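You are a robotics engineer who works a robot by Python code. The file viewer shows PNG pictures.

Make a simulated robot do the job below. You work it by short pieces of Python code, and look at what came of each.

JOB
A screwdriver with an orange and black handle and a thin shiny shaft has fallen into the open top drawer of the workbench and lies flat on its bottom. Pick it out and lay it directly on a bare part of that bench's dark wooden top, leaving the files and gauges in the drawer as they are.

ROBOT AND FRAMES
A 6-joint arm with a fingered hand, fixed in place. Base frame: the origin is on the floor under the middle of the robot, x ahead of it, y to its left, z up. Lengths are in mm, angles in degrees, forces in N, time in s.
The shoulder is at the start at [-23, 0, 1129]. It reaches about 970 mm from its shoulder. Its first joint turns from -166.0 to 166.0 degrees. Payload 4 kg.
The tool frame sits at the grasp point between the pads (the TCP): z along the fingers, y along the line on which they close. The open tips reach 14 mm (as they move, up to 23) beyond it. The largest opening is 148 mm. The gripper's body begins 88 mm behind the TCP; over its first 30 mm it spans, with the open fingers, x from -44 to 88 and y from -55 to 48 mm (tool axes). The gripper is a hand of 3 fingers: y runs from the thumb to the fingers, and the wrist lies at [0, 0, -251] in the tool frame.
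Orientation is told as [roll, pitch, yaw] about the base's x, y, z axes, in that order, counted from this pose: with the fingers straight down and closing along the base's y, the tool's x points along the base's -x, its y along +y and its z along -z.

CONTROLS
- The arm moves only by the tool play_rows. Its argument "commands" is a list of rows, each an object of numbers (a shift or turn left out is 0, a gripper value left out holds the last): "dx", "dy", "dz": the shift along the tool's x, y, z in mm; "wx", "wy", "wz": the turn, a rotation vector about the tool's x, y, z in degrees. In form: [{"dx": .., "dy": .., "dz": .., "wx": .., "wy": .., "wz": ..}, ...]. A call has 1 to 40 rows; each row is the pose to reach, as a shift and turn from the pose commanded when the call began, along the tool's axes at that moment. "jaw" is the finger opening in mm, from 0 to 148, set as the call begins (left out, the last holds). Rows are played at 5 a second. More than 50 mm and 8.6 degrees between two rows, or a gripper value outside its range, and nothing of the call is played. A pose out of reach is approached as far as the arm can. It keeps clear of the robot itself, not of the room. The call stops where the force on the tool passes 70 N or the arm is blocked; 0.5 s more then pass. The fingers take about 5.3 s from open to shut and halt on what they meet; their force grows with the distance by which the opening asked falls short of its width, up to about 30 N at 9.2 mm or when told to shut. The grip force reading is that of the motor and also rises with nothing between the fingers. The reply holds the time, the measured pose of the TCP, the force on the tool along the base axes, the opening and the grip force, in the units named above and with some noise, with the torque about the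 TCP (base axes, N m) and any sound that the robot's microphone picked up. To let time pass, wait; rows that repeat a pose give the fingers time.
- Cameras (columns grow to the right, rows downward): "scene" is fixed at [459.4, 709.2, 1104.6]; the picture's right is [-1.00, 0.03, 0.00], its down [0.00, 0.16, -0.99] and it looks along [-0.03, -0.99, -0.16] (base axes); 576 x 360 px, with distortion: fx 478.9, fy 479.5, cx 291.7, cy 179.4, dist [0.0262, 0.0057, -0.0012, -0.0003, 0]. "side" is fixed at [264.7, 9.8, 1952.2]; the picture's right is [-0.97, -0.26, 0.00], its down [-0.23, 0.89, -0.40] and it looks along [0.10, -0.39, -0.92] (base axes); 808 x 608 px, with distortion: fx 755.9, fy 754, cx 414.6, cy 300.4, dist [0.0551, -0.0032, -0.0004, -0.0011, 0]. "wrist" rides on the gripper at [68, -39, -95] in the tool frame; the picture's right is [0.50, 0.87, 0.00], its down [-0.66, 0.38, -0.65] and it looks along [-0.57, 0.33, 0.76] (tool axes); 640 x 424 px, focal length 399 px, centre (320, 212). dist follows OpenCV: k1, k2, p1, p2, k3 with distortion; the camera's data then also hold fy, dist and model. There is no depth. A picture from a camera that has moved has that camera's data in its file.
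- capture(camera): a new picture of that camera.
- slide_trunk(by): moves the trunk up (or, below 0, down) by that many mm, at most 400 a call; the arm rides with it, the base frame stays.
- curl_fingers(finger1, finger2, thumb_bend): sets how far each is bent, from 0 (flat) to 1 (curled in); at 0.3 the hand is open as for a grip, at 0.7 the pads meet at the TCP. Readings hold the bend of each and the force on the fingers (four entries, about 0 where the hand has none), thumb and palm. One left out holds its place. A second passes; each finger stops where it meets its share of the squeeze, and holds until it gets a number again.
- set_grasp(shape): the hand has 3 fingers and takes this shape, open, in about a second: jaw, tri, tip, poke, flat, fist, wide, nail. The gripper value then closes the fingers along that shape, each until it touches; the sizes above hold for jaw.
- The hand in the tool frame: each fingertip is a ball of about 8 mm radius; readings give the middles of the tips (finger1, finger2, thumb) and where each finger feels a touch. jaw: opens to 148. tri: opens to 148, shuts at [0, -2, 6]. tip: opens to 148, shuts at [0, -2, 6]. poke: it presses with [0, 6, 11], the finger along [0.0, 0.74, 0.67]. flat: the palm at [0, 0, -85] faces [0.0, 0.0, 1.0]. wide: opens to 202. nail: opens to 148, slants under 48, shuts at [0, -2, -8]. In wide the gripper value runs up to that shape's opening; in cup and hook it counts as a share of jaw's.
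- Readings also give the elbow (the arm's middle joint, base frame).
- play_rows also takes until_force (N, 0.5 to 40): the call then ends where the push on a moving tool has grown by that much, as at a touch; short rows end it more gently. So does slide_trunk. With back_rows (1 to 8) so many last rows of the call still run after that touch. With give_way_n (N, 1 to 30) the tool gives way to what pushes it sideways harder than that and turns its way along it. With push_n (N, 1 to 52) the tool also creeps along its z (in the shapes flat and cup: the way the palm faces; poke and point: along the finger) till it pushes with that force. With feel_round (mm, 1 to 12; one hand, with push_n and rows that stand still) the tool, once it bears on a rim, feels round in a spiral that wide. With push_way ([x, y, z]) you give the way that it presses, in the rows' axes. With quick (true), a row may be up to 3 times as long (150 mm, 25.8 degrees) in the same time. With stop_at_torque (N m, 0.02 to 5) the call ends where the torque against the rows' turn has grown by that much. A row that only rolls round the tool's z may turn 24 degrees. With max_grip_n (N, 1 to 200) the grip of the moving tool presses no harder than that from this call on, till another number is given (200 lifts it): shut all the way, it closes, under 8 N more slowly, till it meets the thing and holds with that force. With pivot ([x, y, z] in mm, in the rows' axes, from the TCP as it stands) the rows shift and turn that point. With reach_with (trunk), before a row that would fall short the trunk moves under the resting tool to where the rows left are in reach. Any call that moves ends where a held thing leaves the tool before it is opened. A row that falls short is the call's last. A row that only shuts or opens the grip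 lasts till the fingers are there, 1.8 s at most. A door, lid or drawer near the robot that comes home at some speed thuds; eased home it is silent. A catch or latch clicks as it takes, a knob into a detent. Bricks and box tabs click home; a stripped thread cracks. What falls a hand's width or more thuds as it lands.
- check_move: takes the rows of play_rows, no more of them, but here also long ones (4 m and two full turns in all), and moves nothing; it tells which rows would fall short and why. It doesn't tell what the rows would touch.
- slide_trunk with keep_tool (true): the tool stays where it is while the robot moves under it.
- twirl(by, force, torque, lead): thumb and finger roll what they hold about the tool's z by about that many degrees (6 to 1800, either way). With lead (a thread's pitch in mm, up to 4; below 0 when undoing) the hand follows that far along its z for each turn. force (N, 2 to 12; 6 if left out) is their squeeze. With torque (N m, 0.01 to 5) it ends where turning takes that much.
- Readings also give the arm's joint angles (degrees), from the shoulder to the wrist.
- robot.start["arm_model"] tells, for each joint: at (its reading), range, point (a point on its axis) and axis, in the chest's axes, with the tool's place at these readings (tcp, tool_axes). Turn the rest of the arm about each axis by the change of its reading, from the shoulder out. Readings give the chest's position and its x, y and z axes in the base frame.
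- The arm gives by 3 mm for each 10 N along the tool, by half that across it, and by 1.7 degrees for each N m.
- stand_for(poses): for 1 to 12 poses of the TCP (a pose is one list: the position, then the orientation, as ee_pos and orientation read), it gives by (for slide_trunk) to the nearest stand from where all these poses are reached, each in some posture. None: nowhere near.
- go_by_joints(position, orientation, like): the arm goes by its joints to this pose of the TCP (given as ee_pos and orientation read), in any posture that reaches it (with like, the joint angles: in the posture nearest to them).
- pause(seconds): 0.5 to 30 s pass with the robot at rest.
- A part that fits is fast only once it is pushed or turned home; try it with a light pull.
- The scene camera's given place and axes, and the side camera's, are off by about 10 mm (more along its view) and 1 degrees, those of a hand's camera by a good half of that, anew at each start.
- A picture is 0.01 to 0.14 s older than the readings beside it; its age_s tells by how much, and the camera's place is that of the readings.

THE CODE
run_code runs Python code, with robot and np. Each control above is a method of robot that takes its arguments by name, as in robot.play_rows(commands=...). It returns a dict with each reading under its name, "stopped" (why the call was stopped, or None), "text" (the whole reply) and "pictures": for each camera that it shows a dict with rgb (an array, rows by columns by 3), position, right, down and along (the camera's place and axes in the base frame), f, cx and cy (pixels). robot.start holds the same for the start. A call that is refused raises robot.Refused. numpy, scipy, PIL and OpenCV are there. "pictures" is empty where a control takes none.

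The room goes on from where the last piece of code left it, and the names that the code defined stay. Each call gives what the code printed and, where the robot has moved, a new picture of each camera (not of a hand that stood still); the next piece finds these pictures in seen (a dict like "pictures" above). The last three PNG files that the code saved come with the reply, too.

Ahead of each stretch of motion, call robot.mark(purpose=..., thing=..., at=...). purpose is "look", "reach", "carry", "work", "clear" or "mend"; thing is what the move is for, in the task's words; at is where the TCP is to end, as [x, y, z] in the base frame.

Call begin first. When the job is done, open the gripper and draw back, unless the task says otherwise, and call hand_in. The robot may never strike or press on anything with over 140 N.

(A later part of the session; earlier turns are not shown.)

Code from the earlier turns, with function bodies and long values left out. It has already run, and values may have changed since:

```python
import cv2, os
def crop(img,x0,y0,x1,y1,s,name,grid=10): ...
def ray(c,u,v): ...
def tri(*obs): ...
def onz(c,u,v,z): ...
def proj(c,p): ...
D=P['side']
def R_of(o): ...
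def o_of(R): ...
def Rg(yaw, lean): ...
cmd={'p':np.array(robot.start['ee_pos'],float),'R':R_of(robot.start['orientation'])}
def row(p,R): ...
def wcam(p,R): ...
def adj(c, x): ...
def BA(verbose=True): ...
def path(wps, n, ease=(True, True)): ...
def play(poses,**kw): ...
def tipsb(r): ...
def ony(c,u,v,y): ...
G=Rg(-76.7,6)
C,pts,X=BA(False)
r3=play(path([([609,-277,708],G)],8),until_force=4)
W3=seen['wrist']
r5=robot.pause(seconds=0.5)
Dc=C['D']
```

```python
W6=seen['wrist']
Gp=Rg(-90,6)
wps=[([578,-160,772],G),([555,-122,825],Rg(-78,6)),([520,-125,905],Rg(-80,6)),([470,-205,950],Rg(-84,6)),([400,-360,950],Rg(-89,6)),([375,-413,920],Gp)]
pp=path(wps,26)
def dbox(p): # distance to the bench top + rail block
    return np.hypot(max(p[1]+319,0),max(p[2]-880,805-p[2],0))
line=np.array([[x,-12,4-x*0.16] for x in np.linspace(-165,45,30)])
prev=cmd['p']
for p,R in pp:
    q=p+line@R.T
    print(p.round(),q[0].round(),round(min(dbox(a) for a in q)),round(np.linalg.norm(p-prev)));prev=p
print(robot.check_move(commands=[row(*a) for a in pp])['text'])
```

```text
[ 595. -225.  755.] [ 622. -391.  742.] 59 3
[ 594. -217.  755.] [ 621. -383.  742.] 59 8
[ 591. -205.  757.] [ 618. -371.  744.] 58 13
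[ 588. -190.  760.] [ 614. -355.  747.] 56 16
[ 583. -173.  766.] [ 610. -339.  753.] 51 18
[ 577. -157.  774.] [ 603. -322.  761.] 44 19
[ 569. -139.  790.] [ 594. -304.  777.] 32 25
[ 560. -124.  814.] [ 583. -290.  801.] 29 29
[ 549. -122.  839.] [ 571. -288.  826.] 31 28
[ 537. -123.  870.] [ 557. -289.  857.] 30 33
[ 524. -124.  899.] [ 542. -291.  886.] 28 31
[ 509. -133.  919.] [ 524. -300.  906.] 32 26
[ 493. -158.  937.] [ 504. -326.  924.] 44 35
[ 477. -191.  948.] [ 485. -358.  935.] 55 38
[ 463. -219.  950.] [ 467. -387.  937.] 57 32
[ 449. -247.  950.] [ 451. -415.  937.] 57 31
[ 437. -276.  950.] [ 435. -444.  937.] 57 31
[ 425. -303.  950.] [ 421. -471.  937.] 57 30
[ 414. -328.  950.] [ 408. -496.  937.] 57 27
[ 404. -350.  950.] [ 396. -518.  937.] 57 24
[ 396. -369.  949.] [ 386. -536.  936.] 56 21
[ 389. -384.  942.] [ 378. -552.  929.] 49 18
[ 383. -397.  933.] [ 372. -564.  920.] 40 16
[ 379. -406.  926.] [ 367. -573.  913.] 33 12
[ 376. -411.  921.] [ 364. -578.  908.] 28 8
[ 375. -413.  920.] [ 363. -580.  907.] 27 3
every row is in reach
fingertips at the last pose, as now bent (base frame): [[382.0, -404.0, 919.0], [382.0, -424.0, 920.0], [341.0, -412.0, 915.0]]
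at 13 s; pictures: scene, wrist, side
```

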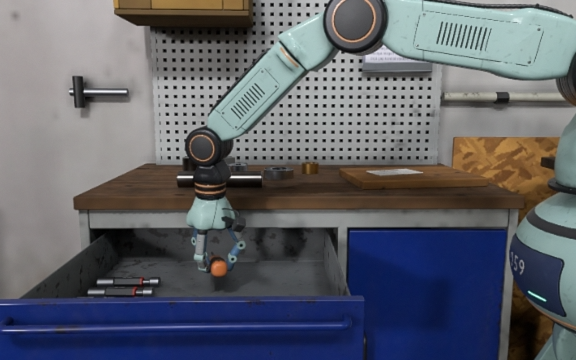

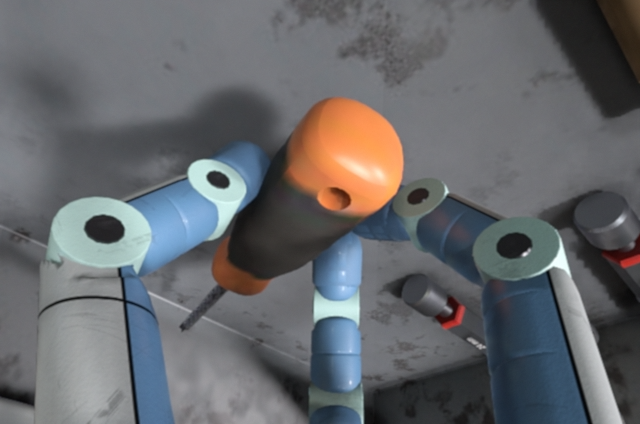

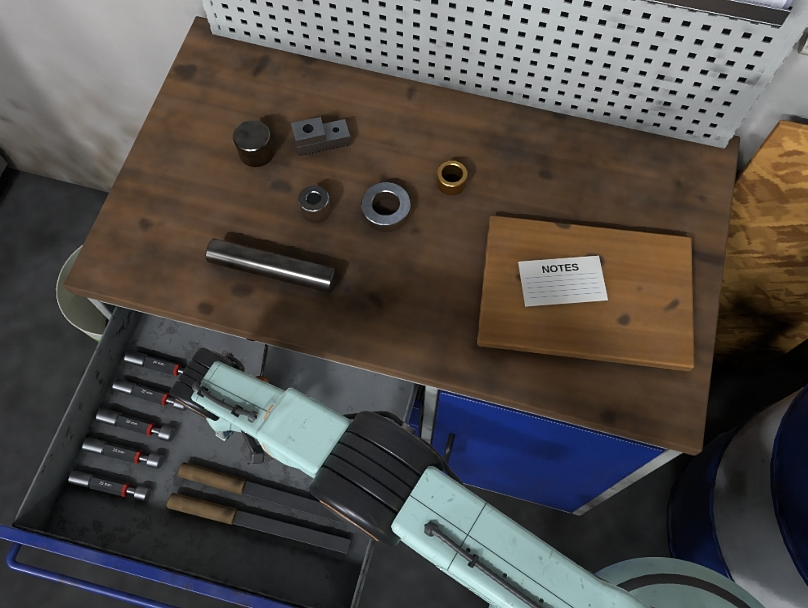

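```python
robot.mark(purpose='carry',thing='screwdriver',at=[375,-415,896])
r7=play(pp)
```

```text
time_s: 18.9
ee_pos: [372.4, -412.8, 921.2]
orientation: [0.1, -6.0, -90.0]
wrist_force: [-0.8, 0.2, -0.3]
wrist_torque: [0.0, 0.01, -0.01]
grip_width: 9.9
grasp_force: 0.0
shape: jaw
bend: [0.7, 0.7, 0.66]
finger forces: [0.0, 0.1, 0.0, 0.0, 0.0, 0.0]
fingertips: [[8.6, 3.4, 4.9], [-8.6, 3.9, 3.7], [-0.4, -12.1, 4.5]]
joint angles: [45.0, 36.7, 0.0, 91.8, 1.6, 42.0, -45.7]
elbow: [191.4, -179.0, 1381.0]
joints allow a turn about the tool's z of: [210.0, -120.0]
trunk travel left (down, up): [-278.0, 39.0]
chest position: [-53.0, -0.4, 1133.2]
chest axes: [[0.9917, 0.0, -0.1289], [0.0, 1.0, 0.0001], [0.1289, -0.0001, 0.9917]]
stopped in row 26: the held thing left the tool; the commanded pose is now the measured one
at 19 s; pictures: scene, wrist, side
```

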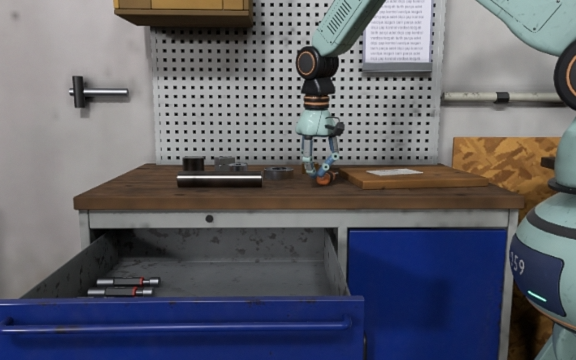

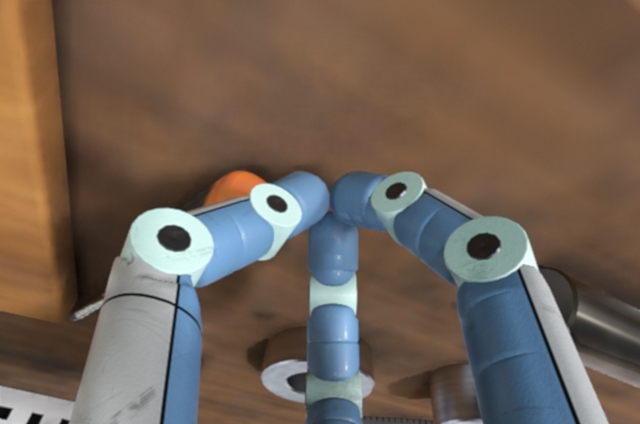

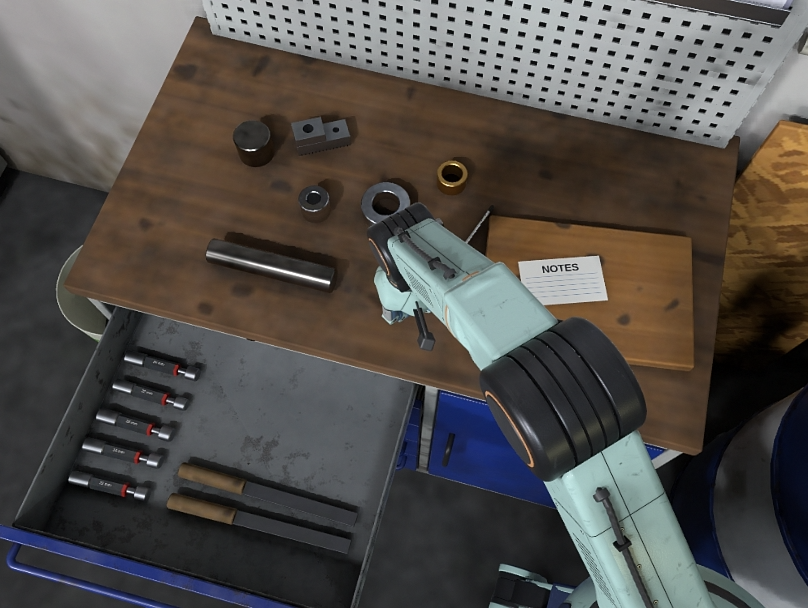

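```python
P7=dict(seen)
crop(seen['side']['rgb'],420,150,540,280,8,'a.png')
crop(seen['scene']['rgb'],285,140,385,200,10,'b.png')
crop(seen['wrist']['rgb'],20,140,300,360,4,'c.png')
```

```text
at 19 s; pictures: a.png, b.png, c.png
```

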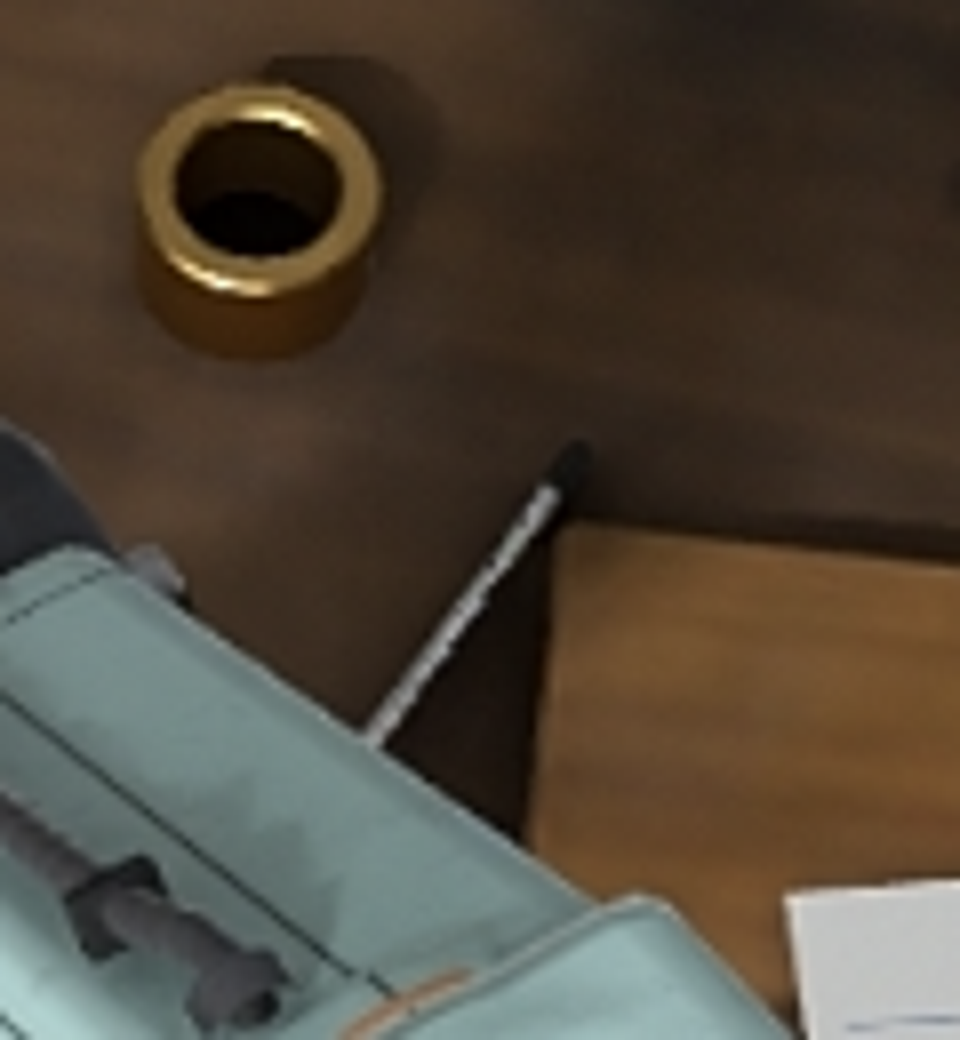

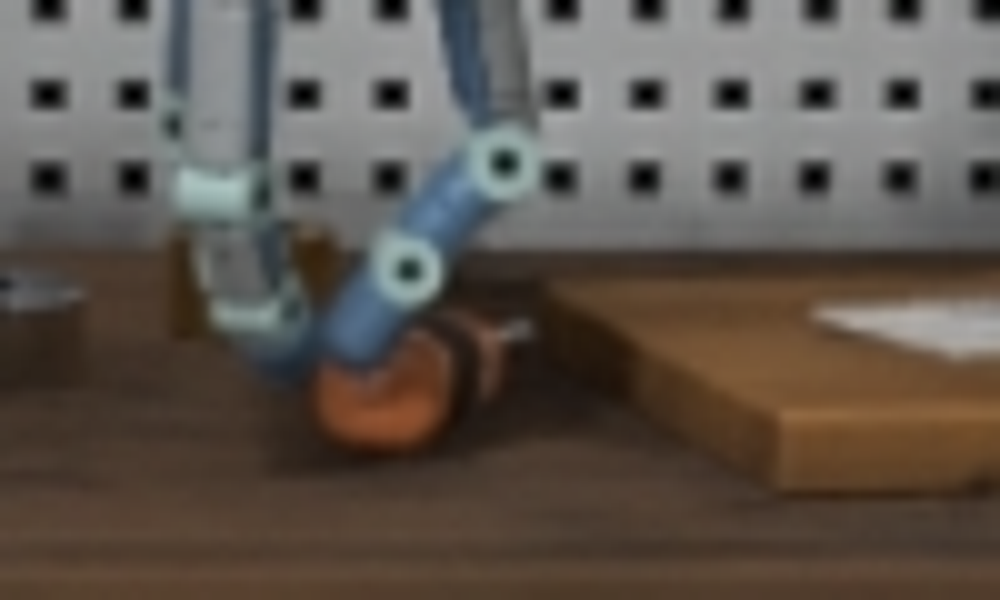

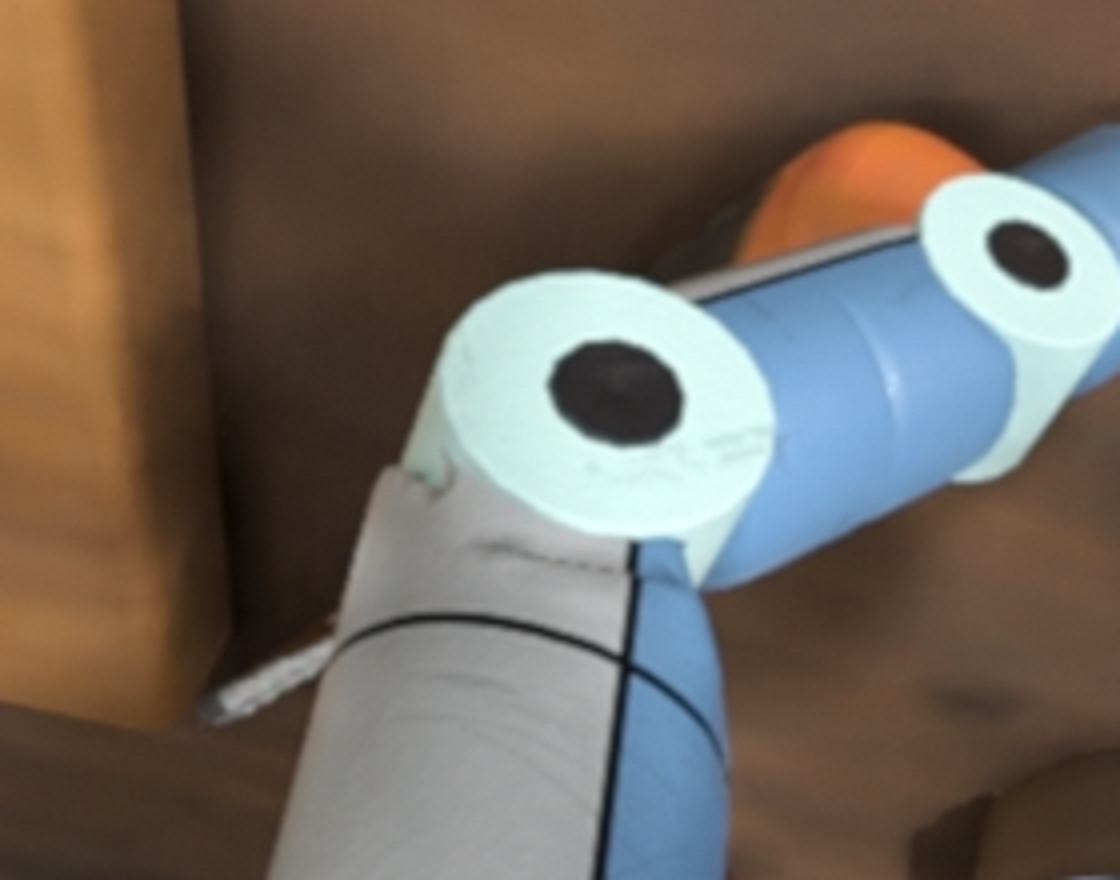

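```python
Q={k:robot.capture(camera=k)['pictures'][k] for k in ('side','scene','wrist')}
W7=adj(Q['wrist'],X[12:18]);Sc=C['S']
tip7=tri((Dc,420+582/8,150+443/8),(W7,20+203/4,140+716/4),(Sc,285+53.5,140+32.5));print('tip',tip7)
cor=tri((Dc,420+555/8,150+522/8),(W7,20+165/4,140+728/4),(Sc,285+54,140+28.3));print('board corner top',cor)
print('corner bottom',onz(W7,20+232/4,140+635/4,879),'edge',onz(W7,20+182/4,140,879))
print('shaft',[onz(Dc,420+a/8,150+b/8,tip7[0][2]+2) for a,b in [(548,492),(372,740)]])
print('butt',tri((W7,20+880/4,140+225/4),(Sc,285+38,140+39)))
print('ring',proj(W7,pts['ring']))
crop(Q['side']['rgb'],460,190,520,250,16,'a.png')
crop(Q['wrist']['rgb'],40,270,130,340,12,'b.png')
```

```text
tip (array([ 290.4, -630.3,  883.2]), [0.6, 2.1, 2.5])
board corner top (array([ 291.3, -601.5,  899.2]), [0.7, 0.9, 1.1])
corner bottom [ 292.2 -610.2  879. ] edge [ 273.6 -472.5  879. ]
shaft [array([ 295.2, -615.9,  885.2]), array([ 316.9, -551.5,  885.2])]
butt (array([ 347.7, -447.5,  894.2]), [1.5, 1.5])
ring [[316.64310711 382.12411825]]
at 19 s; pictures: a.png, b.png
```

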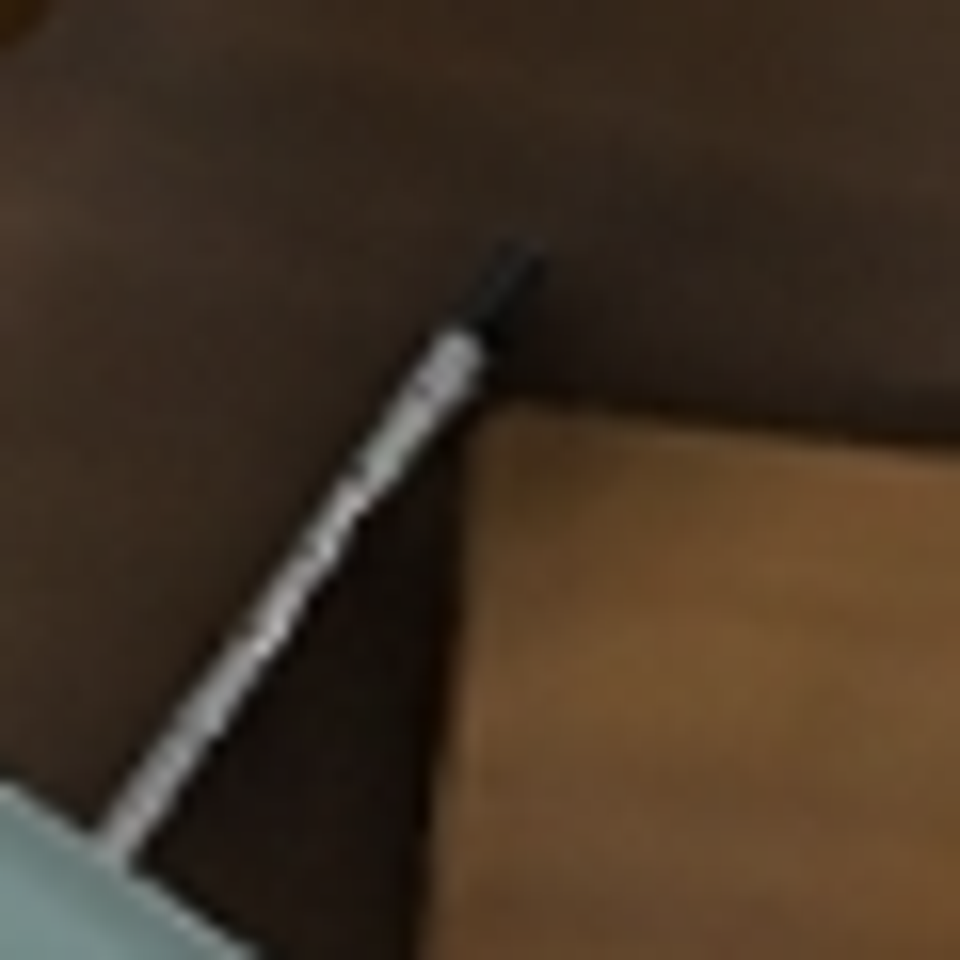

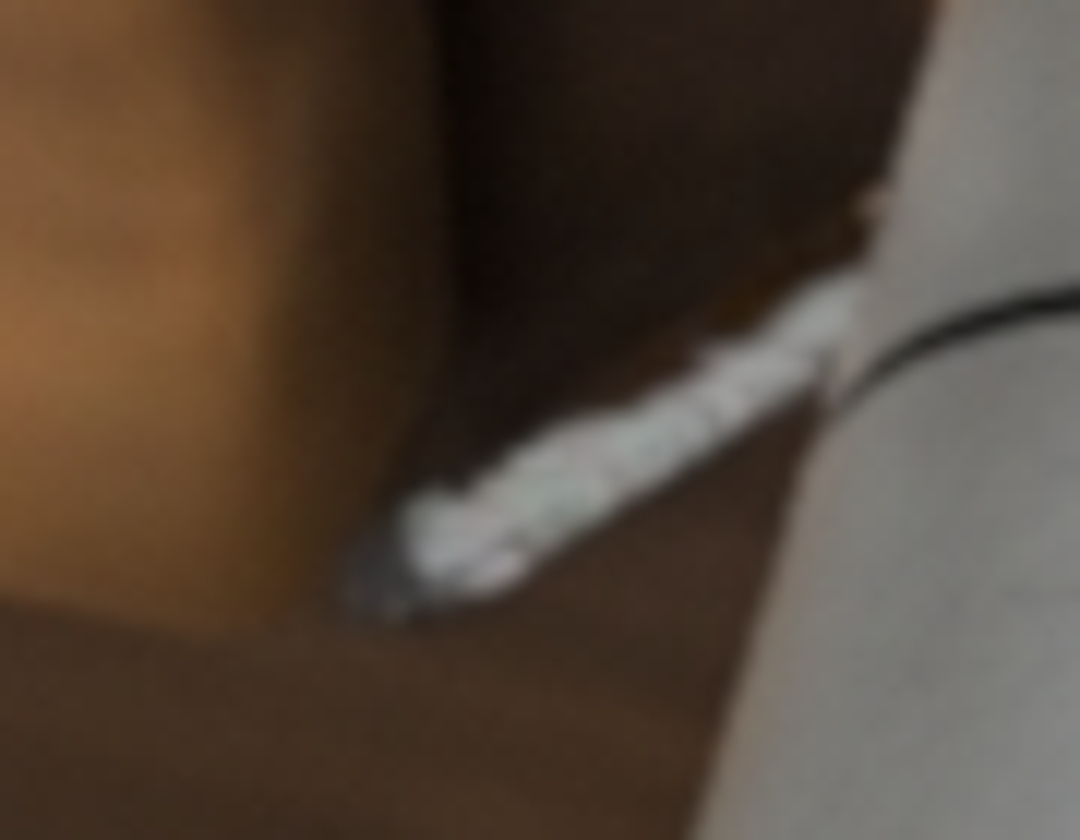

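```python
robot.mark(purpose='clear',thing='screwdriver',at=[430,-290,1040])
r8=play(path([([377,-400,965],Gp),([430,-290,1040],Gp)],10),jaw=80)
crop(r8['pictures']['side']['rgb'] if 'side' in r8['pictures'] else robot.capture(camera='side')['pictures']['side']['rgb'],400,150,560,350,6,'a.png')
```

```text
time_s: 21.6
ee_pos: [430.8, -291.3, 1039.7]
orientation: [0.1, -6.0, -90.0]
wrist_force: [0.3, -0.6, 0.6]
wrist_torque: [-0.04, -0.01, 0.04]
grip_width: 79.4
grasp_force: 0.1
shape: jaw
bend: [0.48, 0.48, 0.49]
finger forces: [0.0, 0.0, 0.0, 0.0, 0.0, 0.1]
fingertips: [[41.3, 23.6, 6.5], [-42.4, 24.2, 5.8], [-0.1, -47.9, 6.3]]
joint angles: [31.7, 22.0, 0.0, 93.6, -1.4, 54.9, -30.6]
elbow: [168.5, -92.5, 1438.4]
joints allow a turn about the tool's z of: [200.0, -140.0]
trunk travel left (down, up): [-278.0, 39.0]
chest position: [-53.0, -0.3, 1133.2]
chest axes: [[0.9917, 0.0, -0.1289], [0.0, 1.0, 0.0], [0.1289, 0.0, 0.9917]]
at 22 s; pictures: scene, wrist, side, a.png
```

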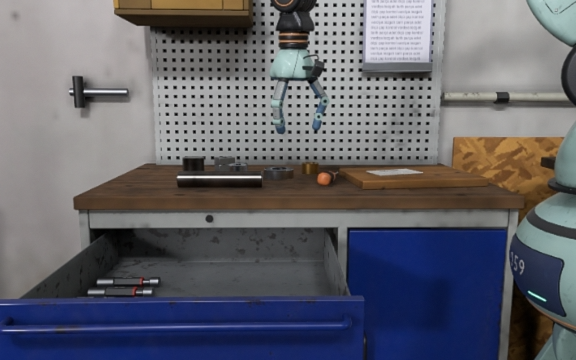

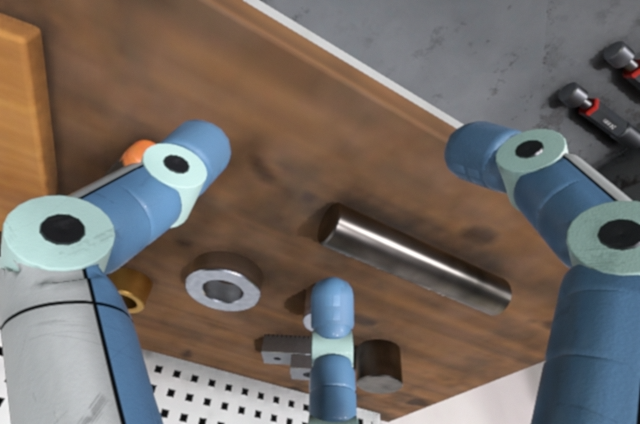

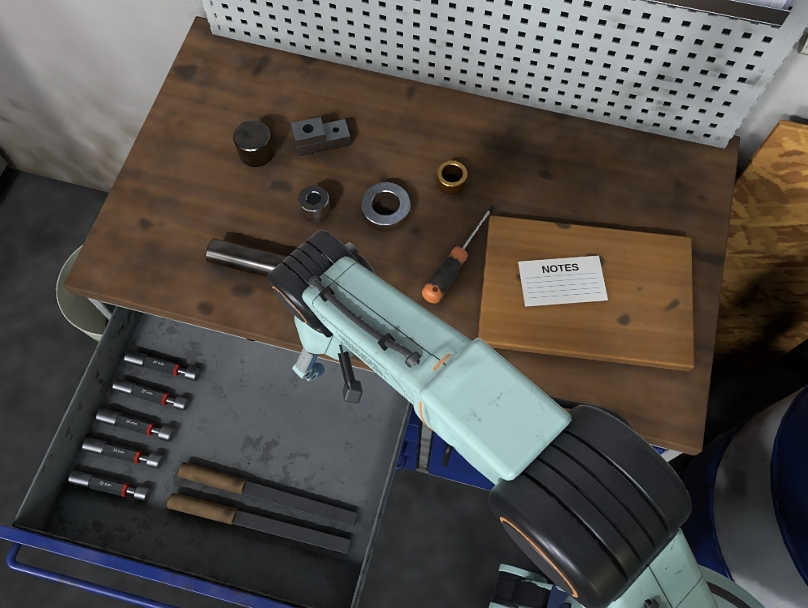

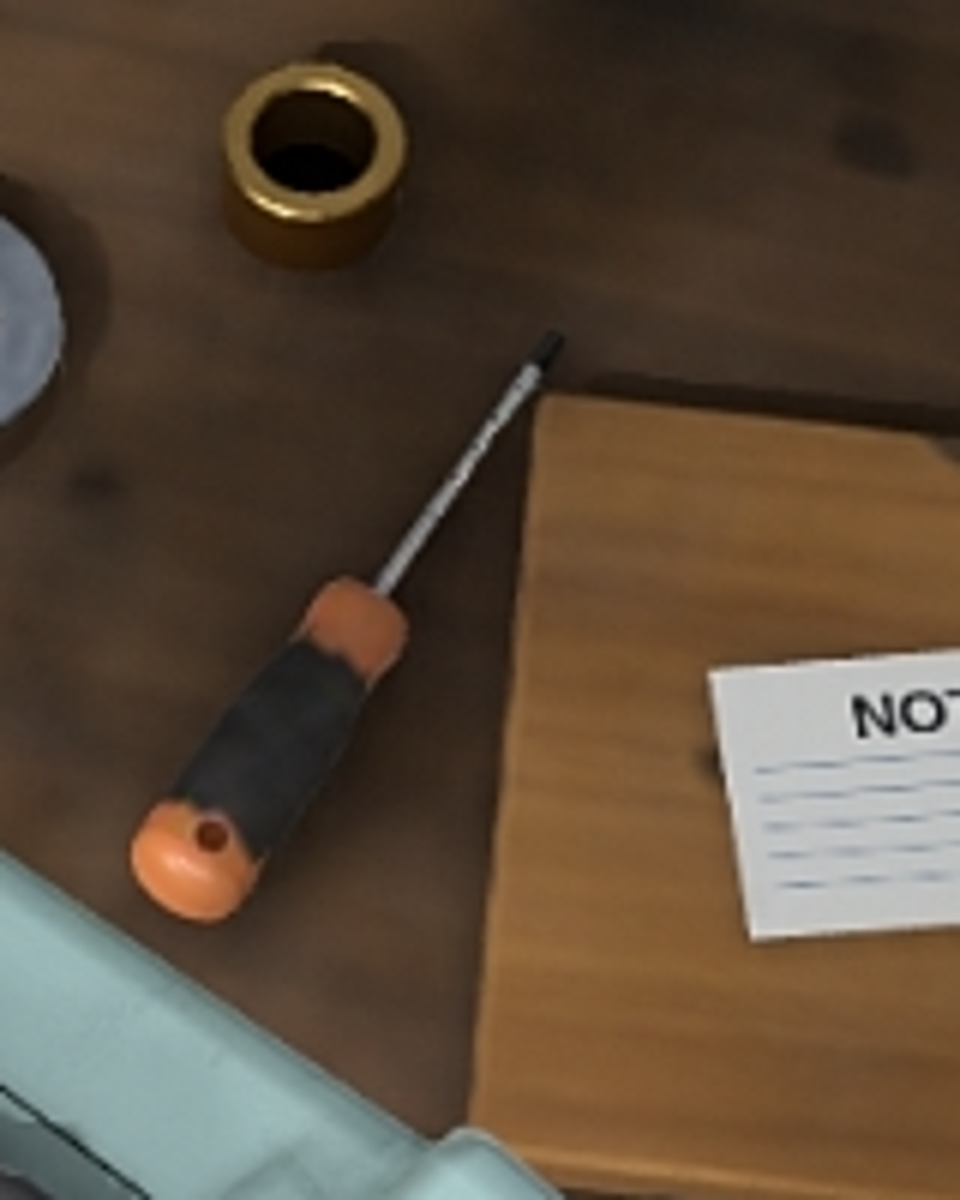

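```python
g0=cv2.cvtColor(D['rgb'],cv2.COLOR_RGB2GRAY);g1=cv2.cvtColor(seen['side']['rgb'],cv2.COLOR_RGB2GRAY);g7=cv2.cvtColor(P7['side']['rgb'],cv2.COLOR_RGB2GRAY)
def sh(a,b,box):
    x0,y0,x1,y1=box;m=cv2.matchTemplate(b[y0-6:y1+6,x0-6:x1+6],a[y0:y1,x0:x1],cv2.TM_CCOEFF_NORMED);_,v,_,l=cv2.minMaxLoc(m);return (l[0]-6,l[1]-6),round(v,2)
for n,b in dict(gauges=(65,350,205,505),files=(165,460,360,555),drawer=(10,520,120,585),board=(520,215,700,310),brass=(432,156,472,198),ring=(360,180,414,232),block=(230,115,355,170),bar=(203,235,260,272)).items(): print(n,sh(g0,g1,b))
print('shaft since landing',sh(g7,g1,(468,203,496,238)))
```

```text
gauges ((0, 0), 1.0)
files ((0, 0), 1.0)
drawer ((0, 0), 1.0)
board ((0, 0), 0.97)
brass ((0, 0), 0.98)
ring ((0, 0), 0.98)
block ((0, 0), 0.99)
bar ((0, 0), 1.0)
shaft since landing ((0, 1), 0.87)
at 22 s; pictures: none, as the robot has not moved
```

```python
im=np.mean([robot.capture(camera='side')['pictures']['side']['rgb'].astype(float) for _ in range(4)],0)
both=np.concatenate([Q['side']['rgb'][195:240,468:508].astype(float),im[195:240,468:508]],1)
crop((255*(both/255)**0.6).astype(np.uint8),0,0,80,45,16,'a.png')
a=onz(Dc,400+533/6,150+370/6,884);b=onz(Dc,400+383/6,150+592/6,889);d=(b-a)[:2];d/=np.linalg.norm(d)
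k=onz(Dc,400+539/6,150+394/6,899)[:2]-a[:2];print('axis to corner',abs(d[0]*k[1]-d[1]*k[0]))
```

```text
axis to corner 7.8735520130125884
at 22 s; pictures: a.png
```

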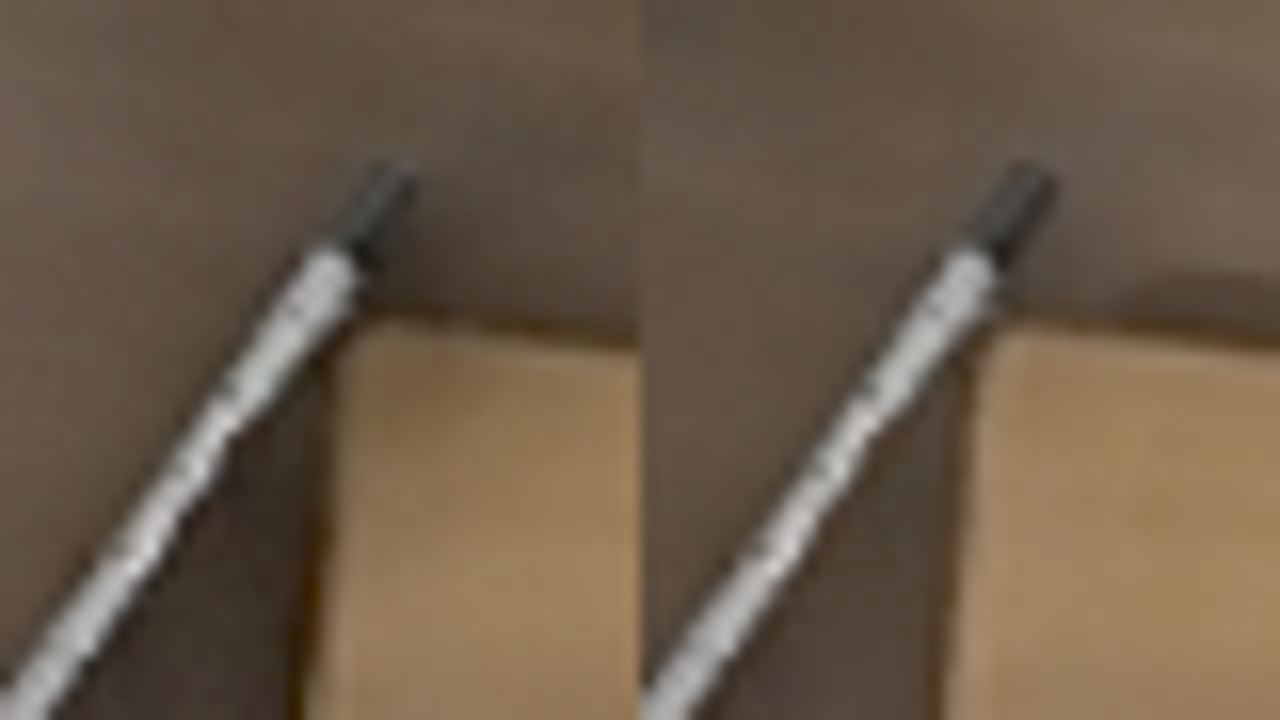

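Request:
hand_in()

```text
Handed in.
```

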